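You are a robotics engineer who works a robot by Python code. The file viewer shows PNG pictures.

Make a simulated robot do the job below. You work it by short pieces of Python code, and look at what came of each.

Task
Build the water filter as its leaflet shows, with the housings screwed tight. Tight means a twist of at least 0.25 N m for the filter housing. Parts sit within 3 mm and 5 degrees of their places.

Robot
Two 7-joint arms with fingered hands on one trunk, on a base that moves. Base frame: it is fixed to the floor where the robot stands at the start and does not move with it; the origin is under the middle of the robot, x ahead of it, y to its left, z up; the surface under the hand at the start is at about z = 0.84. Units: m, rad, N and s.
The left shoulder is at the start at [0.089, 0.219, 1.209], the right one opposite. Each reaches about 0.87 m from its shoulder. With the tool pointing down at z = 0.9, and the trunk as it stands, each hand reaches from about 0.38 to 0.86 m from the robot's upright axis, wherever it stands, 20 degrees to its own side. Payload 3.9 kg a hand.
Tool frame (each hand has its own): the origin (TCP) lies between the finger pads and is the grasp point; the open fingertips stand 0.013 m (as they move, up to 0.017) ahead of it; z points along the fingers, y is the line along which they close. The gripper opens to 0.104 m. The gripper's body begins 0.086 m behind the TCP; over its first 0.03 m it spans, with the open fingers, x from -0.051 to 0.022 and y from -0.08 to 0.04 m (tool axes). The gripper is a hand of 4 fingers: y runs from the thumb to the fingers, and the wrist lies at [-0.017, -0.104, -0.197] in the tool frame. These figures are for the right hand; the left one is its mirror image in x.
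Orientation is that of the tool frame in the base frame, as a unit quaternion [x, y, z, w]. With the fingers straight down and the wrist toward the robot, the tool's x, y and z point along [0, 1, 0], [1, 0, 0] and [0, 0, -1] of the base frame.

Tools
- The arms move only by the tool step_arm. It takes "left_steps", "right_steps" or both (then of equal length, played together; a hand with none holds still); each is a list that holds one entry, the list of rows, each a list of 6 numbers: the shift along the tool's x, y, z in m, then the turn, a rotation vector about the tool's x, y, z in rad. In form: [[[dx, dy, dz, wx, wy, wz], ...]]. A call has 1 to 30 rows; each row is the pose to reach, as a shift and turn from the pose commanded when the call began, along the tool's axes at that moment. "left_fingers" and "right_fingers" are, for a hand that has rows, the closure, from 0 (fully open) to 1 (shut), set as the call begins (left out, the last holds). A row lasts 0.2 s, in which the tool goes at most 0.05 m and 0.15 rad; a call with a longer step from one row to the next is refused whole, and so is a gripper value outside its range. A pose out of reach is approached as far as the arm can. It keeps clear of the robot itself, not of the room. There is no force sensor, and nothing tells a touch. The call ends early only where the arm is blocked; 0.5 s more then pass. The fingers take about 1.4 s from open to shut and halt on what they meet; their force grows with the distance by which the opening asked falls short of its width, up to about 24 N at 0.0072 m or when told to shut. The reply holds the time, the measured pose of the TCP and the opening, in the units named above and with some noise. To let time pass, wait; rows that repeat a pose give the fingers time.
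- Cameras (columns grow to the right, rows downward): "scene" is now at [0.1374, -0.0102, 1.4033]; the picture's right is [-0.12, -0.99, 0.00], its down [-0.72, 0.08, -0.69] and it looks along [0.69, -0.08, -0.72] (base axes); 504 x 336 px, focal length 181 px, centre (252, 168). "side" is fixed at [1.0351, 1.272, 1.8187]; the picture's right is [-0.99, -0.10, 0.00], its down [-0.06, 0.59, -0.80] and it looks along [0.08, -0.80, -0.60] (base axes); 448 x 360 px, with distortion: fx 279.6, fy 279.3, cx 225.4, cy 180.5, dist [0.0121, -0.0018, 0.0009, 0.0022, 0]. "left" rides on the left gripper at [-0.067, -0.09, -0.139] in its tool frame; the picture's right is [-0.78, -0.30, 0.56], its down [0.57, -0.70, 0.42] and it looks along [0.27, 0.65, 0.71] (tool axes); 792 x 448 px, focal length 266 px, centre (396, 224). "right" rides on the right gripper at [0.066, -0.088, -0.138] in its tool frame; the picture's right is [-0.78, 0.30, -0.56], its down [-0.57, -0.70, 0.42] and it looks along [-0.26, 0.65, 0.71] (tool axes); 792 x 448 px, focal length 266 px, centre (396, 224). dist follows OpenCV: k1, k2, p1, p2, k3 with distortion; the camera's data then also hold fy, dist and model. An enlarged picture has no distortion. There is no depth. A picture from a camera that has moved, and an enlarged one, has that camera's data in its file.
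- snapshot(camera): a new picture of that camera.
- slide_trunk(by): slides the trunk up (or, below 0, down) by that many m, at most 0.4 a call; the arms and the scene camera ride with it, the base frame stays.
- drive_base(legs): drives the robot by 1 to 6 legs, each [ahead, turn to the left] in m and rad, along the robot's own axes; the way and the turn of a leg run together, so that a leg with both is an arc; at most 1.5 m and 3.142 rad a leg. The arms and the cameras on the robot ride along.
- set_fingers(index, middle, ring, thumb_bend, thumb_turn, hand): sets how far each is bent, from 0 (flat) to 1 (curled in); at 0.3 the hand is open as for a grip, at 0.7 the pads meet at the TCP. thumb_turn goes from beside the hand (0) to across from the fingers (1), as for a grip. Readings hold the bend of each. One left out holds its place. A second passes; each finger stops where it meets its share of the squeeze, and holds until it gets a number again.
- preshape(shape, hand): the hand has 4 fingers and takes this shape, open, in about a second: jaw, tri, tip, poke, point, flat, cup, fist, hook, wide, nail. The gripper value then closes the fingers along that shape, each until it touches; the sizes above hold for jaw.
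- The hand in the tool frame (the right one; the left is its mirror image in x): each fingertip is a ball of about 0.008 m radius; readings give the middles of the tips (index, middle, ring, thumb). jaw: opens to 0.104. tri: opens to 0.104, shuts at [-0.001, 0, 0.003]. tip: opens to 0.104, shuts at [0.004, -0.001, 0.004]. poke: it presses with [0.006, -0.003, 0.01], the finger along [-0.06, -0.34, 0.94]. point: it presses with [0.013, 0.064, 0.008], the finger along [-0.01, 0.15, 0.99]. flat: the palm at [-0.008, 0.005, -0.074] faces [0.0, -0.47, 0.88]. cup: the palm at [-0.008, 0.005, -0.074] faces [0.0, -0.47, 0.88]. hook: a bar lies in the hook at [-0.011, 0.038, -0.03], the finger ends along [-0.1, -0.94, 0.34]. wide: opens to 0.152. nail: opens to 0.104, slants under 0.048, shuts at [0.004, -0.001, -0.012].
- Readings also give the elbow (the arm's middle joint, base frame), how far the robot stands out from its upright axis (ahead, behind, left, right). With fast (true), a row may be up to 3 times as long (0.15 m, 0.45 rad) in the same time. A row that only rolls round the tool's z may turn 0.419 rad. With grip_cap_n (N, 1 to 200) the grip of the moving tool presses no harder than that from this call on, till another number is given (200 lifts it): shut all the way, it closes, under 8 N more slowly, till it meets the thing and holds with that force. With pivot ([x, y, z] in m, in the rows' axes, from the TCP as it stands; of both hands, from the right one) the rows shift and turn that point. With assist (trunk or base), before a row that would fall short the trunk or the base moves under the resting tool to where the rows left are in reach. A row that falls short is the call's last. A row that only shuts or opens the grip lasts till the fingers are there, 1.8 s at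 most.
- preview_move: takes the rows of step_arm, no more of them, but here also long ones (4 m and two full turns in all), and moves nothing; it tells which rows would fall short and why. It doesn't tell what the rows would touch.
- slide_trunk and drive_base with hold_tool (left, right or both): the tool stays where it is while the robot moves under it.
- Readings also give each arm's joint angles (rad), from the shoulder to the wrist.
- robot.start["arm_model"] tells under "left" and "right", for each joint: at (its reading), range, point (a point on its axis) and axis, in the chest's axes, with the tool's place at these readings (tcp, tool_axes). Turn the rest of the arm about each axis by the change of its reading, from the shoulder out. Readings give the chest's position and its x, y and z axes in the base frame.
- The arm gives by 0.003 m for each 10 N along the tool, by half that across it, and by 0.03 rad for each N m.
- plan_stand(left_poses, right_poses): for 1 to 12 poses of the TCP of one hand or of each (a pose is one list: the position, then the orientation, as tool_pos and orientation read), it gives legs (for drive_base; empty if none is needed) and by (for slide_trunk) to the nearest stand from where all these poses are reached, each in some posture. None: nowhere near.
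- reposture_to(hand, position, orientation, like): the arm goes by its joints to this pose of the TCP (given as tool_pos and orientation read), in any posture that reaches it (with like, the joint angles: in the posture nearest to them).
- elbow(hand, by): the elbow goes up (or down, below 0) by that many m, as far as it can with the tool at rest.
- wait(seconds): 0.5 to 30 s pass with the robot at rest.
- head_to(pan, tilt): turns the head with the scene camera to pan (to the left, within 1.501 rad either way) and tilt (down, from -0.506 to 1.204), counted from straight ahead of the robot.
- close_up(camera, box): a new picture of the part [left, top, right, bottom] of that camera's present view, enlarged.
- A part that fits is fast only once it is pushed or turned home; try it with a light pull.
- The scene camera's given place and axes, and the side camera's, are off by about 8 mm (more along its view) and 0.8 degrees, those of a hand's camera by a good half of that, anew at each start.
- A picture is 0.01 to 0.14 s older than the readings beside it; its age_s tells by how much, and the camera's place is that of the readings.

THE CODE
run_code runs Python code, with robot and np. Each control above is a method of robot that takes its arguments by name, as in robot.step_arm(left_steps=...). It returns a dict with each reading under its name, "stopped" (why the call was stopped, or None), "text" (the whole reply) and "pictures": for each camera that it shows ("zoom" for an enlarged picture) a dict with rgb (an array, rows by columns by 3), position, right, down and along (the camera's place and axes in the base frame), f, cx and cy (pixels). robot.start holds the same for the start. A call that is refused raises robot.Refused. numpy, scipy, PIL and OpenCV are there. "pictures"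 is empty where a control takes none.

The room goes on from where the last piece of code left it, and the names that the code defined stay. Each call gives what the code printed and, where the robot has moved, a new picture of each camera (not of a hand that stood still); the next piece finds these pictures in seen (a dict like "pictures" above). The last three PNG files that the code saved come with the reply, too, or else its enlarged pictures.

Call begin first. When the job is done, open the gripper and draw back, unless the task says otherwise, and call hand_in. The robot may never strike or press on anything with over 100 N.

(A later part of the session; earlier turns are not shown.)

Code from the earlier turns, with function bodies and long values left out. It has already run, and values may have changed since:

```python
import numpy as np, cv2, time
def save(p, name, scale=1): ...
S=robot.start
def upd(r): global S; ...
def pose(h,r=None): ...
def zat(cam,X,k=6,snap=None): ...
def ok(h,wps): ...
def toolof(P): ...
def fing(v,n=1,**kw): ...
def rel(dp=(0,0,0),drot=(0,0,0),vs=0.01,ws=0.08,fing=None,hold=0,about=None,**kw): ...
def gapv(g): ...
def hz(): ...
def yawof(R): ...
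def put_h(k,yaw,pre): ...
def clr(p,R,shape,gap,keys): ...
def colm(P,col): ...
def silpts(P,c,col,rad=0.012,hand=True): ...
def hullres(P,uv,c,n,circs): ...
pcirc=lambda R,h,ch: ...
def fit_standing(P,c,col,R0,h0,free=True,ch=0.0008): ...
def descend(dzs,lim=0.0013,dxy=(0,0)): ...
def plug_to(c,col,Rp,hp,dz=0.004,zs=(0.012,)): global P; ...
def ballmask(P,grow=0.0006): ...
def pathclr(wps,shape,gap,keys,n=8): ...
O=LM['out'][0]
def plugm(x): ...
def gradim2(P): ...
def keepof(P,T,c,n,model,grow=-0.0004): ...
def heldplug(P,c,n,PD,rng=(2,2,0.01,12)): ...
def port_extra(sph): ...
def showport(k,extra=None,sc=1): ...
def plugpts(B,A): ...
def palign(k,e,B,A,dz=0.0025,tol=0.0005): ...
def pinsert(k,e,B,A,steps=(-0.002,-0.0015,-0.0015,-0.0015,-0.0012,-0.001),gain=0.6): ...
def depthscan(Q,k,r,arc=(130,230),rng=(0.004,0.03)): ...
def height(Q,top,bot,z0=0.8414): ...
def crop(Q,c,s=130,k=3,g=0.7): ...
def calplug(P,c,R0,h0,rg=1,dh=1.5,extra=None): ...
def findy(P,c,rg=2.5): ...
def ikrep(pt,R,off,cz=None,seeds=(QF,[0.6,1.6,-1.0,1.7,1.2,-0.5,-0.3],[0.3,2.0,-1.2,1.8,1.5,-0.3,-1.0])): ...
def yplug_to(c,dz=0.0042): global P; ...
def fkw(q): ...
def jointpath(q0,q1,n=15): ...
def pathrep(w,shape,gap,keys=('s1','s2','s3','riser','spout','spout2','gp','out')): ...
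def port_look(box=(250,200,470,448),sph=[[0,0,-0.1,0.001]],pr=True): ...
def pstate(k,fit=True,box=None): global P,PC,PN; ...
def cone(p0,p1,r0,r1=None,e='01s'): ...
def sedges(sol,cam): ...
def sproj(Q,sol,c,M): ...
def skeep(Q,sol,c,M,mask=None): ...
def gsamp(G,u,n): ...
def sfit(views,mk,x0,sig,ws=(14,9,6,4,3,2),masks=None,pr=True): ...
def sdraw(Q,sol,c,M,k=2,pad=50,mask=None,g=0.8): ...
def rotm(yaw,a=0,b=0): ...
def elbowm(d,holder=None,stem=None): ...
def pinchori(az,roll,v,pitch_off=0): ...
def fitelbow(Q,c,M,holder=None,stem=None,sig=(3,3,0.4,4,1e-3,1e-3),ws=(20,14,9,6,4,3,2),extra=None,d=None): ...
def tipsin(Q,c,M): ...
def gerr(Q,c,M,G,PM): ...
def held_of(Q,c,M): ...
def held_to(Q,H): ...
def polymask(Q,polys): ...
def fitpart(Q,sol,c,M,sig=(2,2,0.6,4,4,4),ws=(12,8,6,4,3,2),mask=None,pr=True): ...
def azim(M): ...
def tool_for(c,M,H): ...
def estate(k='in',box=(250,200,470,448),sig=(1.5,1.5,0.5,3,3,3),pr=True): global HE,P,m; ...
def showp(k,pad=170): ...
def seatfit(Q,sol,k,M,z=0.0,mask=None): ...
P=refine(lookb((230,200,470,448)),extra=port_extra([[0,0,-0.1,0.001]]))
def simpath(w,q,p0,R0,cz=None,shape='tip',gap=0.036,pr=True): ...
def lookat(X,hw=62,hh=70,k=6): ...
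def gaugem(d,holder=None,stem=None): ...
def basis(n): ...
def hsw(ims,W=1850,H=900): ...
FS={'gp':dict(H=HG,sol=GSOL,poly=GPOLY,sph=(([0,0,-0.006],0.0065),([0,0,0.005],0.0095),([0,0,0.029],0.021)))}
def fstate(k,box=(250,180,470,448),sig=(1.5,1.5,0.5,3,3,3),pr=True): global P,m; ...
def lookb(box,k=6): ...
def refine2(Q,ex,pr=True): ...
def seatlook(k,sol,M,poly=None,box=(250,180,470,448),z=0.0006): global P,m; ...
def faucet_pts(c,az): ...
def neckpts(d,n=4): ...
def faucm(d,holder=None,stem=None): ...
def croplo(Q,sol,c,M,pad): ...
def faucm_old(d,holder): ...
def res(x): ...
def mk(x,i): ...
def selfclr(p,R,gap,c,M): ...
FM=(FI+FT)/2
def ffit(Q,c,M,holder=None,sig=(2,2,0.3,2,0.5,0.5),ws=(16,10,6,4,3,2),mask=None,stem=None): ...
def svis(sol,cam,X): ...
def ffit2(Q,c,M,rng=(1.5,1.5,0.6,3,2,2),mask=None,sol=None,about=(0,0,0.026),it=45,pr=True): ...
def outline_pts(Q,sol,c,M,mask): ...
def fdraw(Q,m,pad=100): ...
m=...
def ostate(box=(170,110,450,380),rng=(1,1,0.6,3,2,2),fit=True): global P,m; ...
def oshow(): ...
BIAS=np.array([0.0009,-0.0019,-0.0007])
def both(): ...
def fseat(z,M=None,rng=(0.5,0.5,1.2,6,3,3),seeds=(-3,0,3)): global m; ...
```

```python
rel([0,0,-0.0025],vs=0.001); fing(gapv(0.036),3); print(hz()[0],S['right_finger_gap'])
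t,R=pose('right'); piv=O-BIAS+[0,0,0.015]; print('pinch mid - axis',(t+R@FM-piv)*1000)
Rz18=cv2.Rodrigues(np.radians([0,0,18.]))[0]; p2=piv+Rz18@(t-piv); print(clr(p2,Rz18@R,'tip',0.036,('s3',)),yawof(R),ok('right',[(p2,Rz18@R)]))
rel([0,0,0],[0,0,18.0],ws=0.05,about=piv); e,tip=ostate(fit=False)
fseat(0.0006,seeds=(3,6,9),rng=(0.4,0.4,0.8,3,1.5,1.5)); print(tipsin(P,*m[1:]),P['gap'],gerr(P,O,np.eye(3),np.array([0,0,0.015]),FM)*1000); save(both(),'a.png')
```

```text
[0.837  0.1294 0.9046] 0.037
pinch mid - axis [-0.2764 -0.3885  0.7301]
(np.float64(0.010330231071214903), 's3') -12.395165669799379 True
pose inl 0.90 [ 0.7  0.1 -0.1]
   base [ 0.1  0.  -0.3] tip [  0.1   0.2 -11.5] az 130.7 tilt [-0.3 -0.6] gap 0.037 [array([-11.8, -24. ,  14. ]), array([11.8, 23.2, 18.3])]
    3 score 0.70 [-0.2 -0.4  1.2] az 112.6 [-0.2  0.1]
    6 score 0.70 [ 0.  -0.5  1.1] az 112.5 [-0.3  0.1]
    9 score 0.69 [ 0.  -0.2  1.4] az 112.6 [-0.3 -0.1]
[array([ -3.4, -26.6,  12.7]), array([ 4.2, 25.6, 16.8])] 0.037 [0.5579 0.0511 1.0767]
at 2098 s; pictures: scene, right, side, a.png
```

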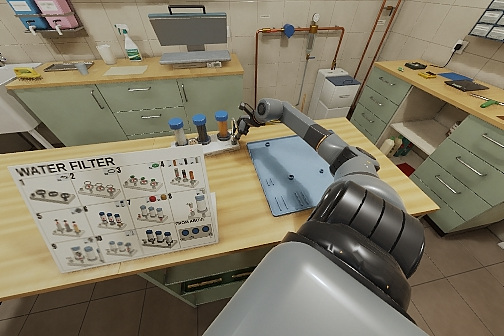

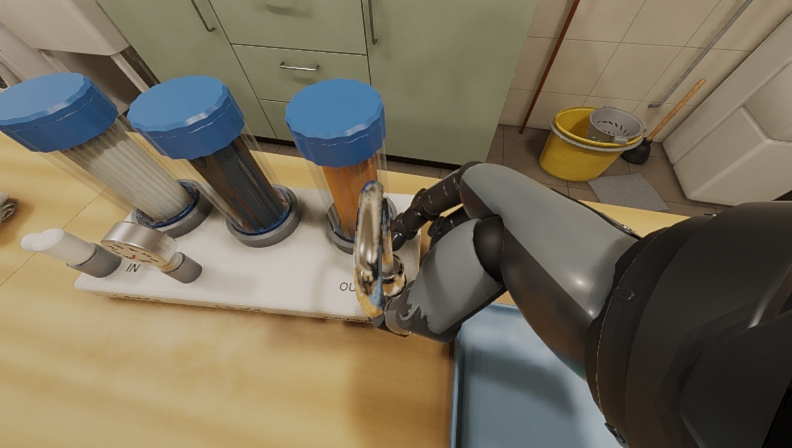

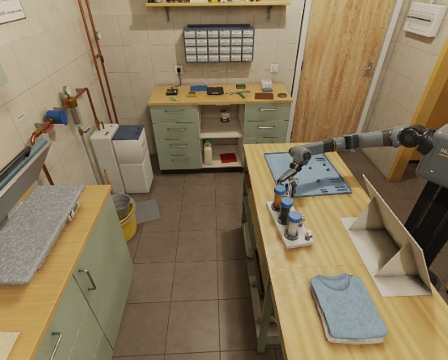

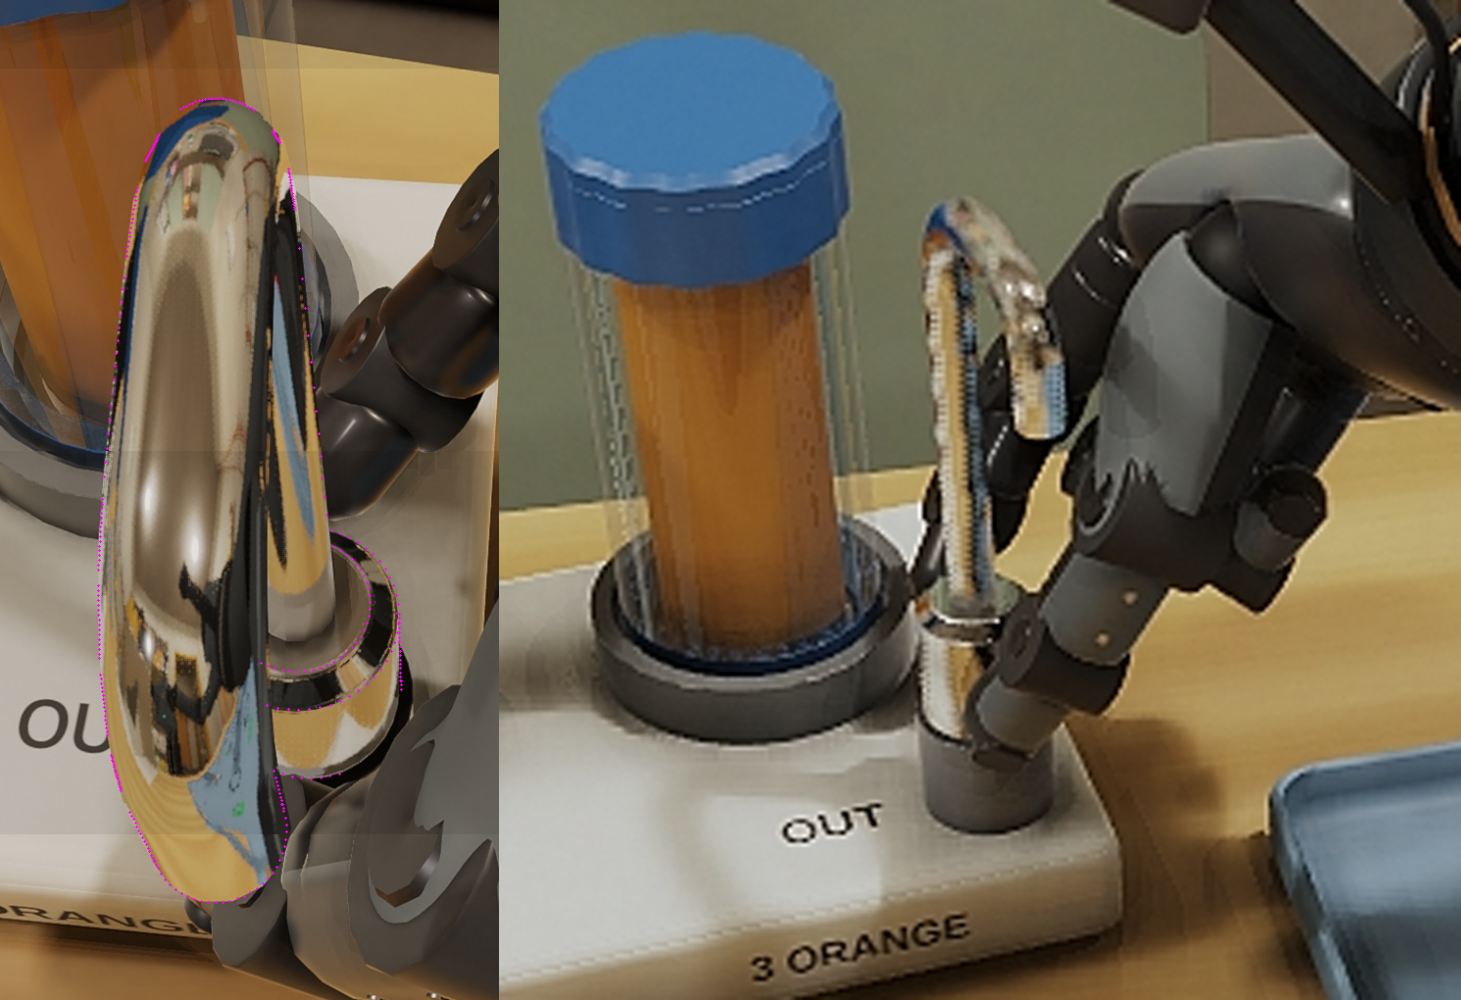

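```python
fing(1.0,3,grip_cap_n=8); print(S['right_finger_gap'])
def fcheck(seeds=(0,3,6,9),z=0.0008,rng=(0.4,0.4,0.8,2.5,1.2,1.2)):
    import io,contextlib
    with contextlib.redirect_stdout(io.StringIO()):
        ostate(fit=False); fseat(z,seeds=seeds,rng=rng)
    print('t',S['time'],'yaw %.1f'%yawof(pose('right')[1]),'base',((m[1]-O)*1000).round(1),'az %.1f'%azim(m[2]),'tilt',np.degrees(m[2][:2,2]).round(1),tipsin(P,*m[1:]),P['gap']); return azim(m[2])
a=fcheck((3,6,9))
for i in range(3):
    rel([0,0,0],[0,0,-5.0],ws=0.03,about=piv); a=fcheck()
    if a<109: break
save(both(),'a.png')
```

```text
0.0158
t 2100.0 yaw 5.3 base [ 0.1 -0.3  1.4] az 112.6 tilt [-0.4 -0. ] [array([ -0.9, -16.4,  12.4]), array([ 1.5, 17.2, 15.4])] 0.0158
t 2101.4 yaw 0.7 base [ 0.3 -0.2  1.1] az 112.3 tilt [-0.4 -0.1] [array([ -1.9, -16.2,  12.7]), array([ 2.8, 17.2, 15.4])] 0.0159
t 2102.7 yaw -4.5 base [-0.2 -0.4  1.4] az 107.1 tilt [-0.8 -1.5] [array([ -1.7, -15.3,  13.4]), array([ 2.1, 15.2, 15.6])] 0.0158
at 2103 s; pictures: scene, right, side, a.png
```

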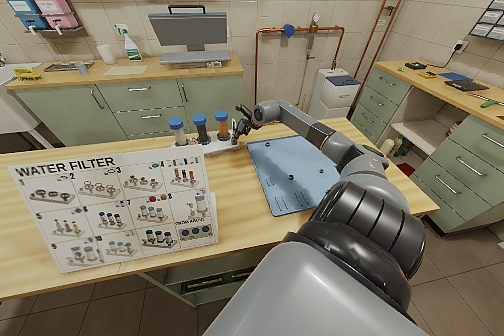

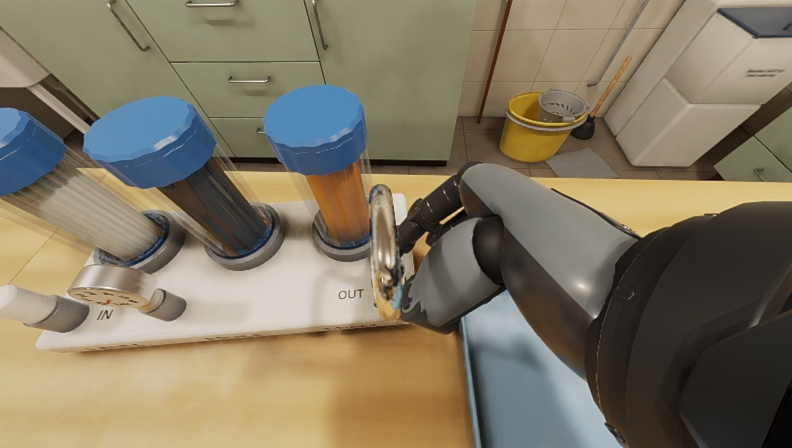

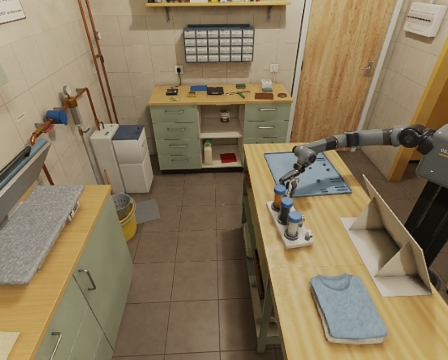

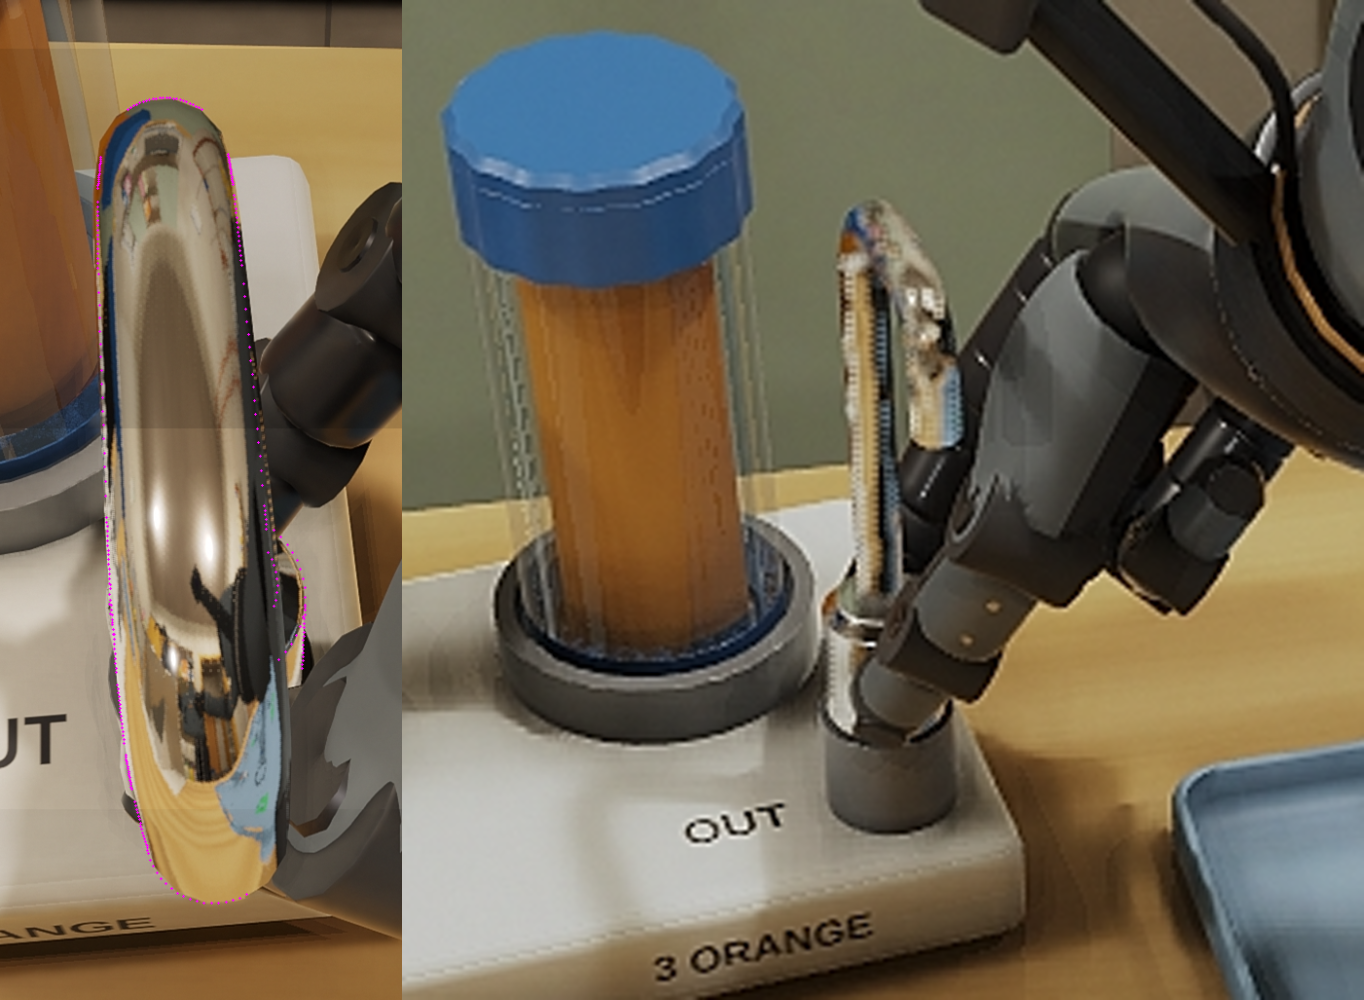

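```python
z0=hz()[0][2]; rel([0.0002,0.0004,-0.003],[0,0,-1.0],vs=0.0015,about=piv); print(hz()[0][2]-z0); a=fcheck((-3,0,3,6))
save(both(),'a.png')
```

```text
-0.0009995211974912488
t 2105.1 yaw -5.7 base [-0.5 -0.4  0.8] az 106.9 tilt [-0.4 -0.1] [array([ -1.3, -14.2,  13.6]), array([ 2.5, 15.1, 14.9])] 0.0159
at 2105 s; pictures: scene, side, a.png
```

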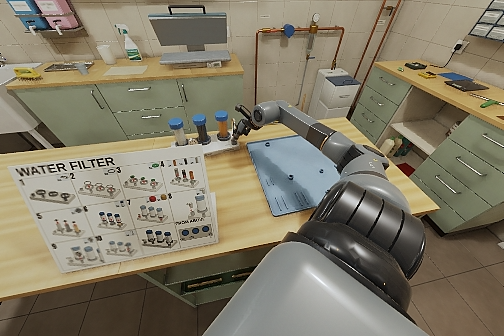

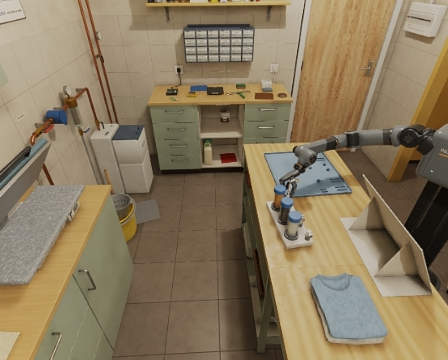

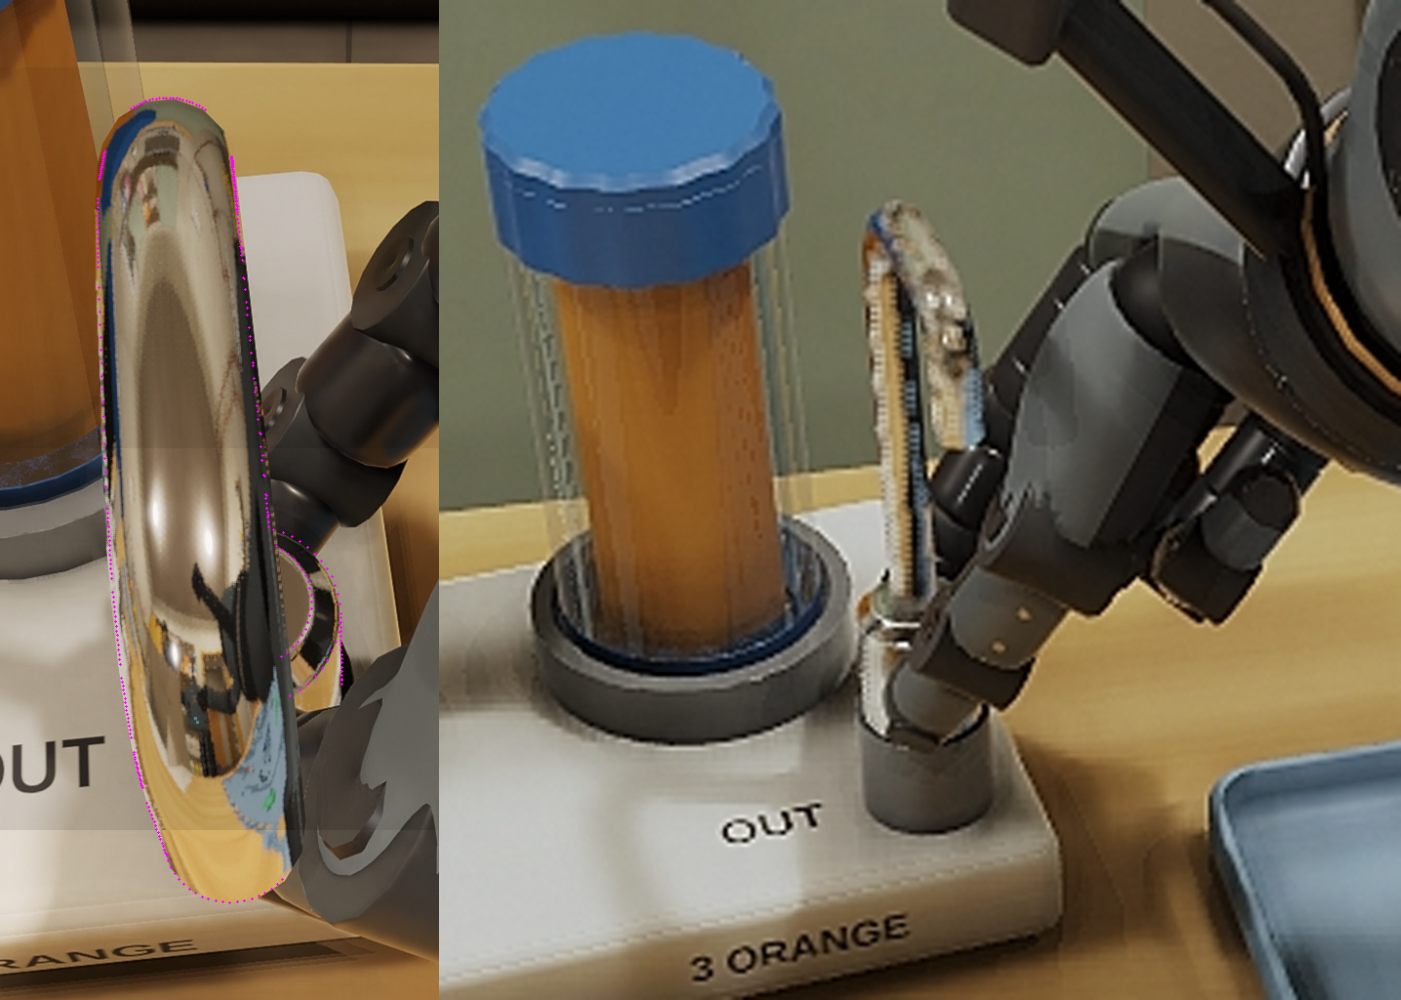

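```python
z0=hz()[0][2]; rel([0,0,-0.002],vs=0.001); print(hz()[0][2]-z0); a=fcheck((-3,0,3))
rel([0,0,0.003],vs=0.001); fing(gapv(0.034),3); a=fcheck((-3,0,3)); print(gerr(P,O,np.eye(3),np.array([0,0,0.015]),FM)*1000)
save(both(),'a.png')
```

```text
-0.00027857650168117143
t 2107.1 yaw -5.7 base [-0.4 -0.2  1. ] az 106.9 tilt [-0.4 -0.2] [array([ -1.5, -14.4,  13.3]), array([ 3.1, 16.2, 15.1])] 0.0161
t 2109.9 yaw -5.8 base [-0.5 -0.   1.4] az 106.7 tilt [-0.4 -0.2] [array([ -4.5, -24.7,  11.1]), array([ 6. , 24. , 15.1])] 0.0317
[-0.0282  0.487   0.2291]
at 2110 s; pictures: scene, right, side, a.png
```

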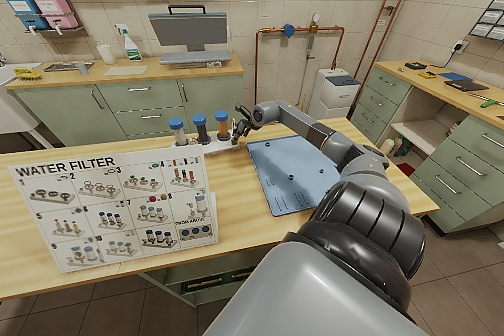

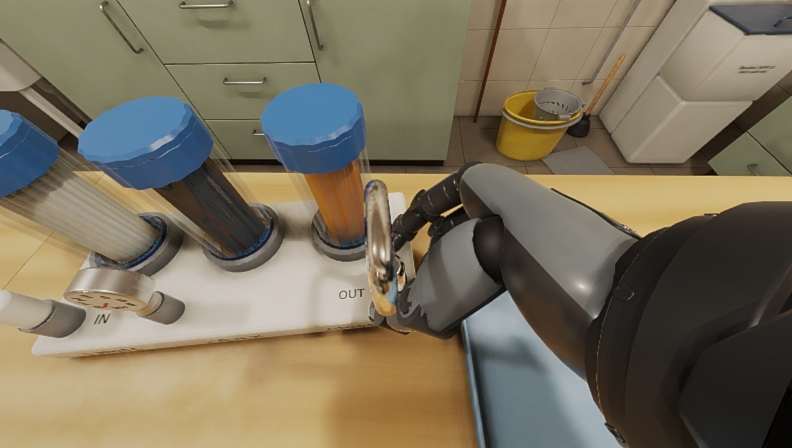

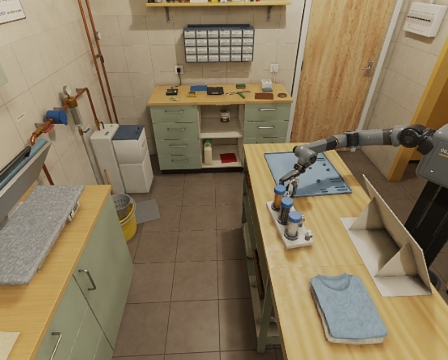

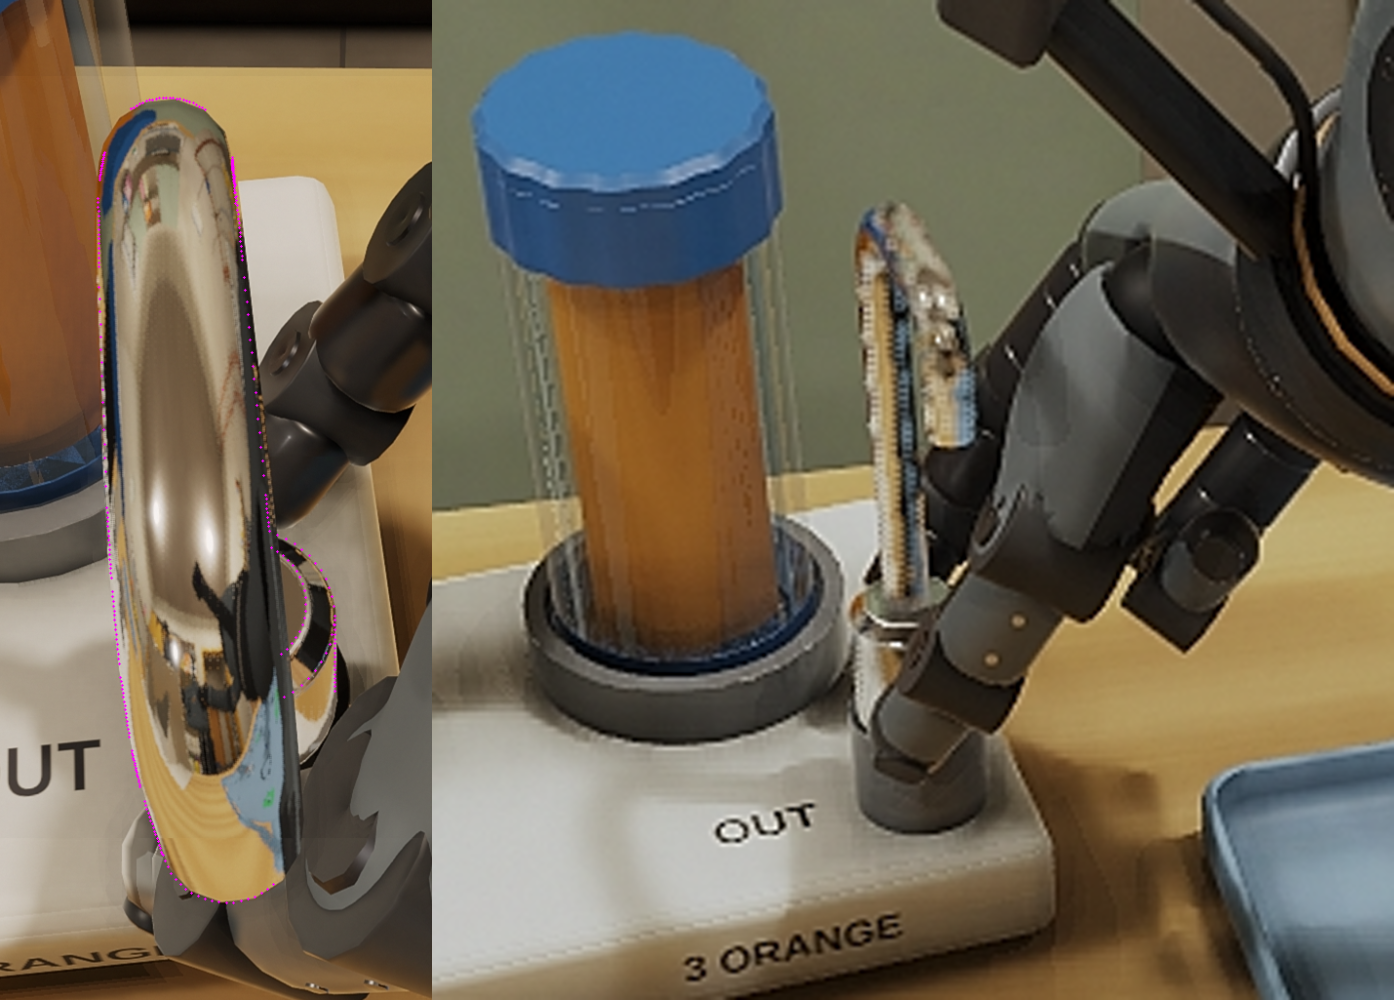

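```python
fing(1.0,4,grip_cap_n=2.5); a=fcheck((-3,0,3)); z0=hz()[0][2]; zc0=zat('scene',O+[-0.01,0,0.05],6)
rel([0,0,0.004],vs=0.001); print(hz()[0][2]-z0); a=fcheck((-3,0,3),z=0.002,rng=(0.4,0.4,2.2,2.5,1.2,1.2)); zc1=zat('scene',O+[-0.01,0,0.05],6)
save(hsw([cv2.resize(z['rgb'][20:280,170:330],None,fx=4,fy=4,interpolation=cv2.INTER_CUBIC) for z in (zc0,zc1)],H=1040),'a.png')
```

```text
t 2112.0 yaw -5.8 base [-0.4 -0.2  1.1] az 106.7 tilt [-1.2 -0.7] [array([ -1.8, -16.5,  11.6]), array([ 3.7, 18. , 15.1])] 0.0161
0.004134035324675267
t 2114.7 yaw -5.8 base [0.1 0.3 0.3] az 107.1 tilt [-1.1 -1.1] [array([ -2.4, -13.9,  17.3]), array([ 1.9, 16.4, 19.4])] 0.0151
at 2115 s; pictures: scene, right, side, a.png
```

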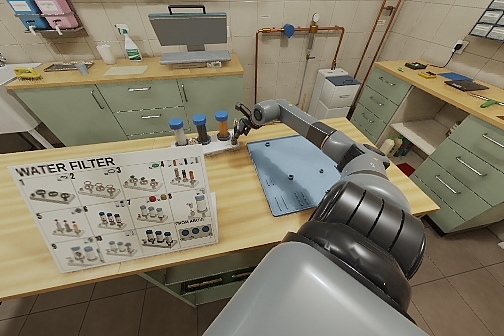

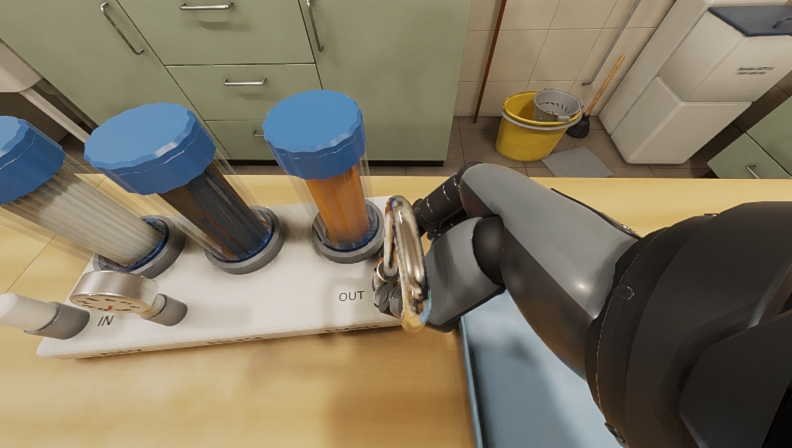

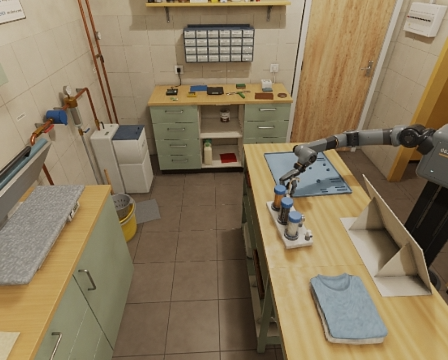

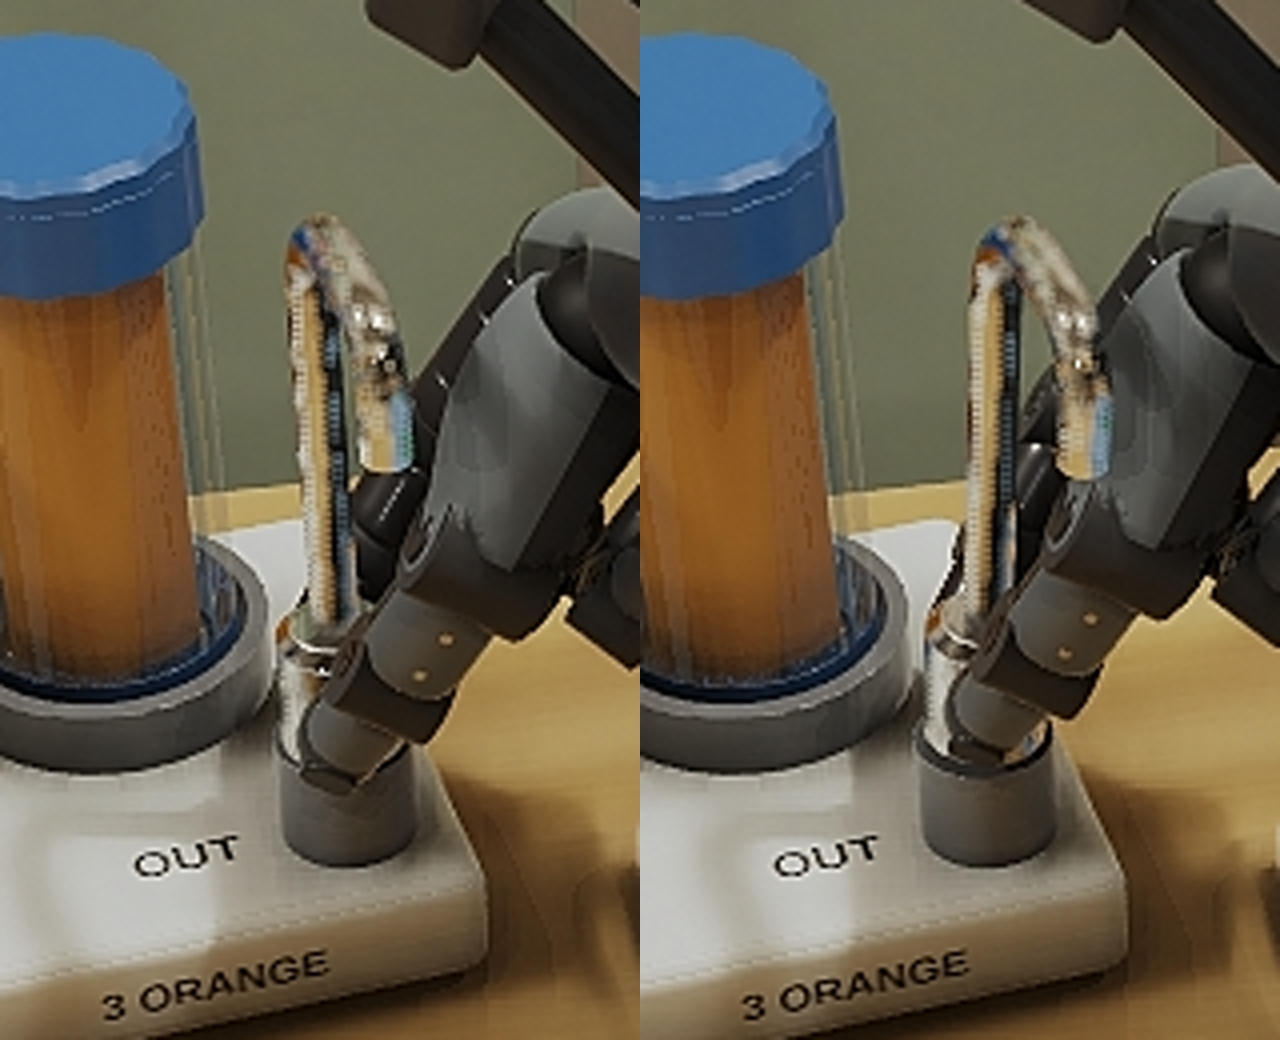

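```python
def fwide(z,Ms,rng=(1,1,2,5,3,3)):
    best=None
    import io,contextlib
    for M in Ms:
        with contextlib.redirect_stdout(io.StringIO()) as s: r=fseat(z,M=M,seeds=(0,),rng=rng)
        txt=s.getvalue(); v=float(txt.split('score')[1].split()[0]); print(txt.strip())
        if best is None or v>best[0]: best=(v,r)
    globals()['m']=best[1]; FS['out']['H']=held_of(P,best[1][1],best[1][2]); return best[1]
m=fwide(0.002,[rotm(107,a,-2) for a in (3,5,7)]); print(tipsin(P,*m[1:])); save(both(),'a.png')
```

```text
0 score 0.64 [-0.7 -0.3  2. ] az 110.3 [-1.6 -5.2]
0 score 0.64 [-0.1  0.1  1.3] az 111.2 [-1.6 -5.3]
0 score 0.65 [-0.6 -0.5  2.1] az 111.0 [-1.8 -5. ]
[array([ -1.9, -15.1,  15.1]), array([ 4.4, 14.7, 17.8])]
at 2115 s; pictures: a.png
```

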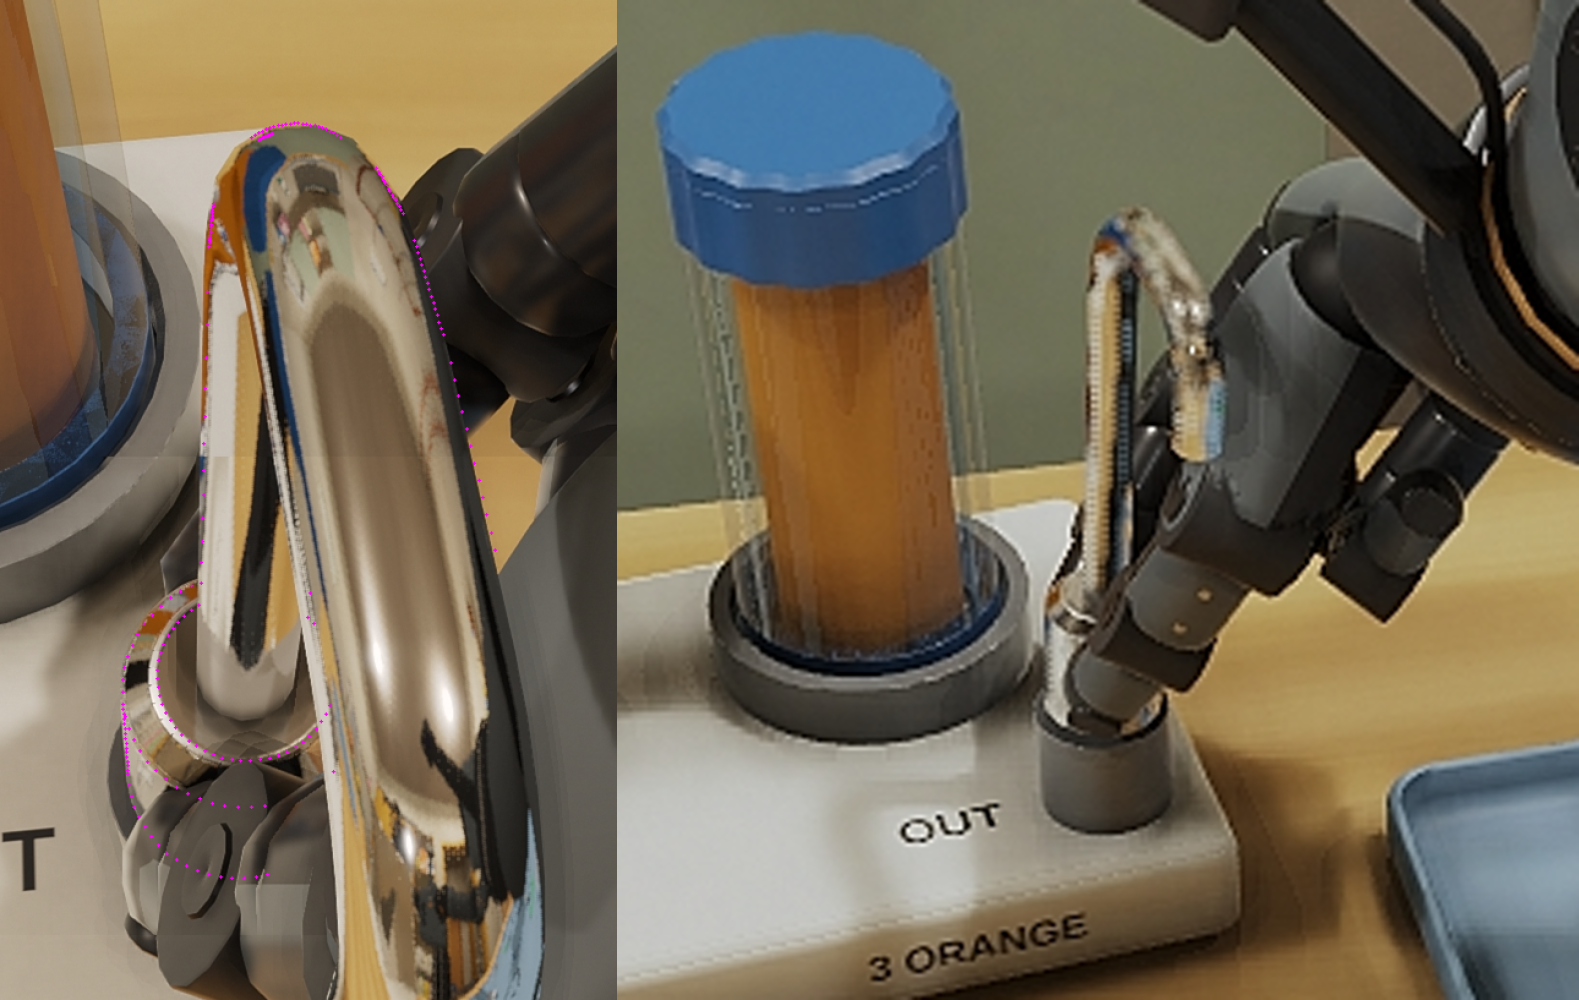

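```python
rel([0.0003,0.0008,-0.004],vs=0.001); print(hz()[0]); e,tip=ostate(fit=False)
m=fwide(0.0008,[rotm(110,a,-1) for a in (0,2.5,5)]); print(tipsin(P,*m[1:])); save(both(),'a.png')
```

```text
[0.8396 0.1302 0.9043]
pose inl 0.92 [-1.2  0.2  0. ]
   base [-0.7  0.6 -1.5] tip [ -0.3   1.6 -12.6] az 111.0 tilt [-1.8 -5.1] gap 0.0153 [array([ -1.9, -15.1,  15.1]), array([ 5.1, 14.3, 17.6])]
0 score 0.54 [-0.7 -1.1  3.2] az 110.8 [-1.1 -0. ]
0 score 0.56 [0.4 0.7 3.3] az 110.8 [-1.8 -1.1]
0 score 0.40 [-0.7  1.   2.2] az 109.5 [-2.7 -4.7]
[array([ -2.7, -13.5,  10.6]), array([ 4.2, 15.9, 12.8])]
at 2117 s; pictures: scene, right, side, a.png
```

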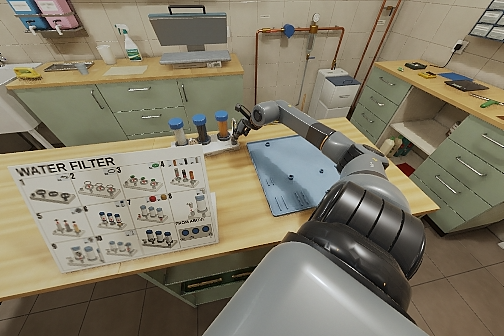

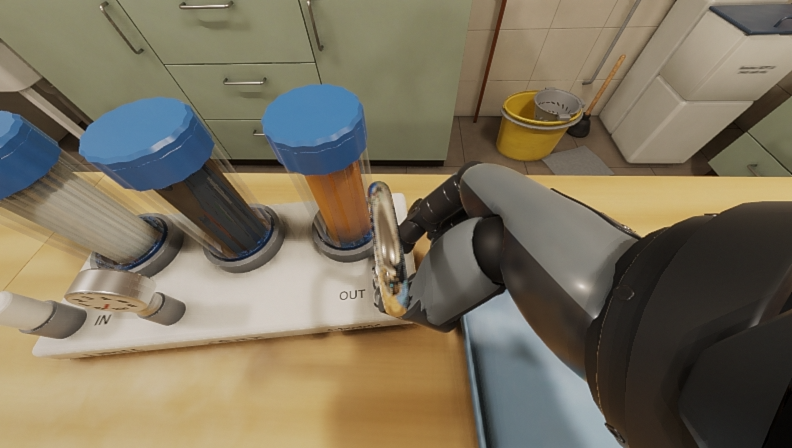

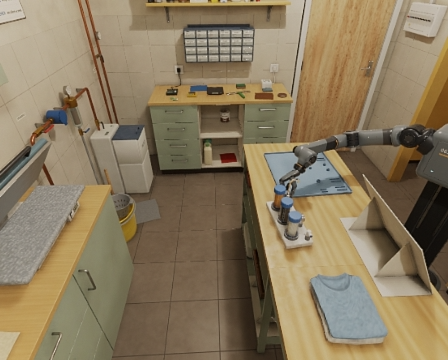

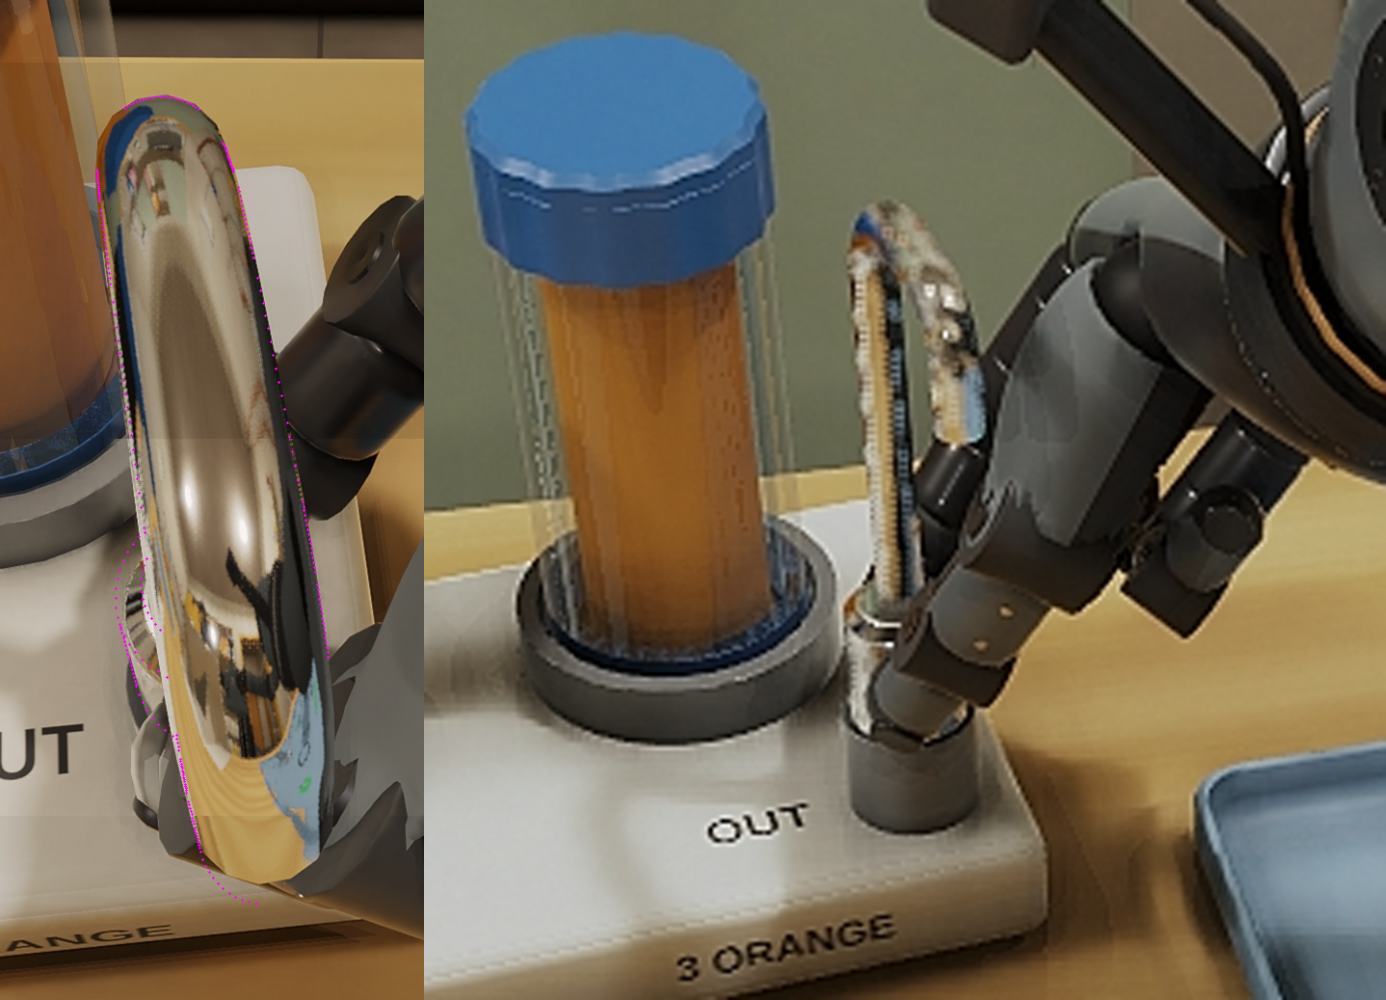

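```python
fing(gapv(0.036),3); t,R=pose('right'); sd=np.array([np.sin(np.radians(8)),-np.cos(np.radians(8)),0])
rel(sd*0.03+[0,0,0.004],vs=0.006)
def ffree(seeds=(-3,0,3,6),z=0.0007):
    global P,m
    Q=lookb((170,110,450,380)); t,R=pose('right'); ex=[[*(R.T@(O+m[2]@np.array(p)-t)),r] for p,r in FS['out']['sph'][1:]]
    P=refine2(Q,ex); fseat(z,seeds=seeds,rng=(0.6,0.6,1.2,3,2,2)); return azim(m[2])
ffree(); save(both(),'a.png')
```

```text
pose inl 0.92 [-0.3  0.1  0.3]
    -3 score 0.51 [-0.7 -0.1 -0. ] az 107.3 [ 0.7 -1. ]
    0 score 0.66 [-0.8 -0.6  0.9] az 110.0 [-0.  -0.2]
    3 score 0.67 [-0.8 -0.6  1.3] az 110.3 [-0.1 -0.2]
    6 score 0.67 [-0.8 -0.6  1.2] az 110.2 [-0.1 -0.2]
at 2121 s; pictures: scene, right, side, a.png
```

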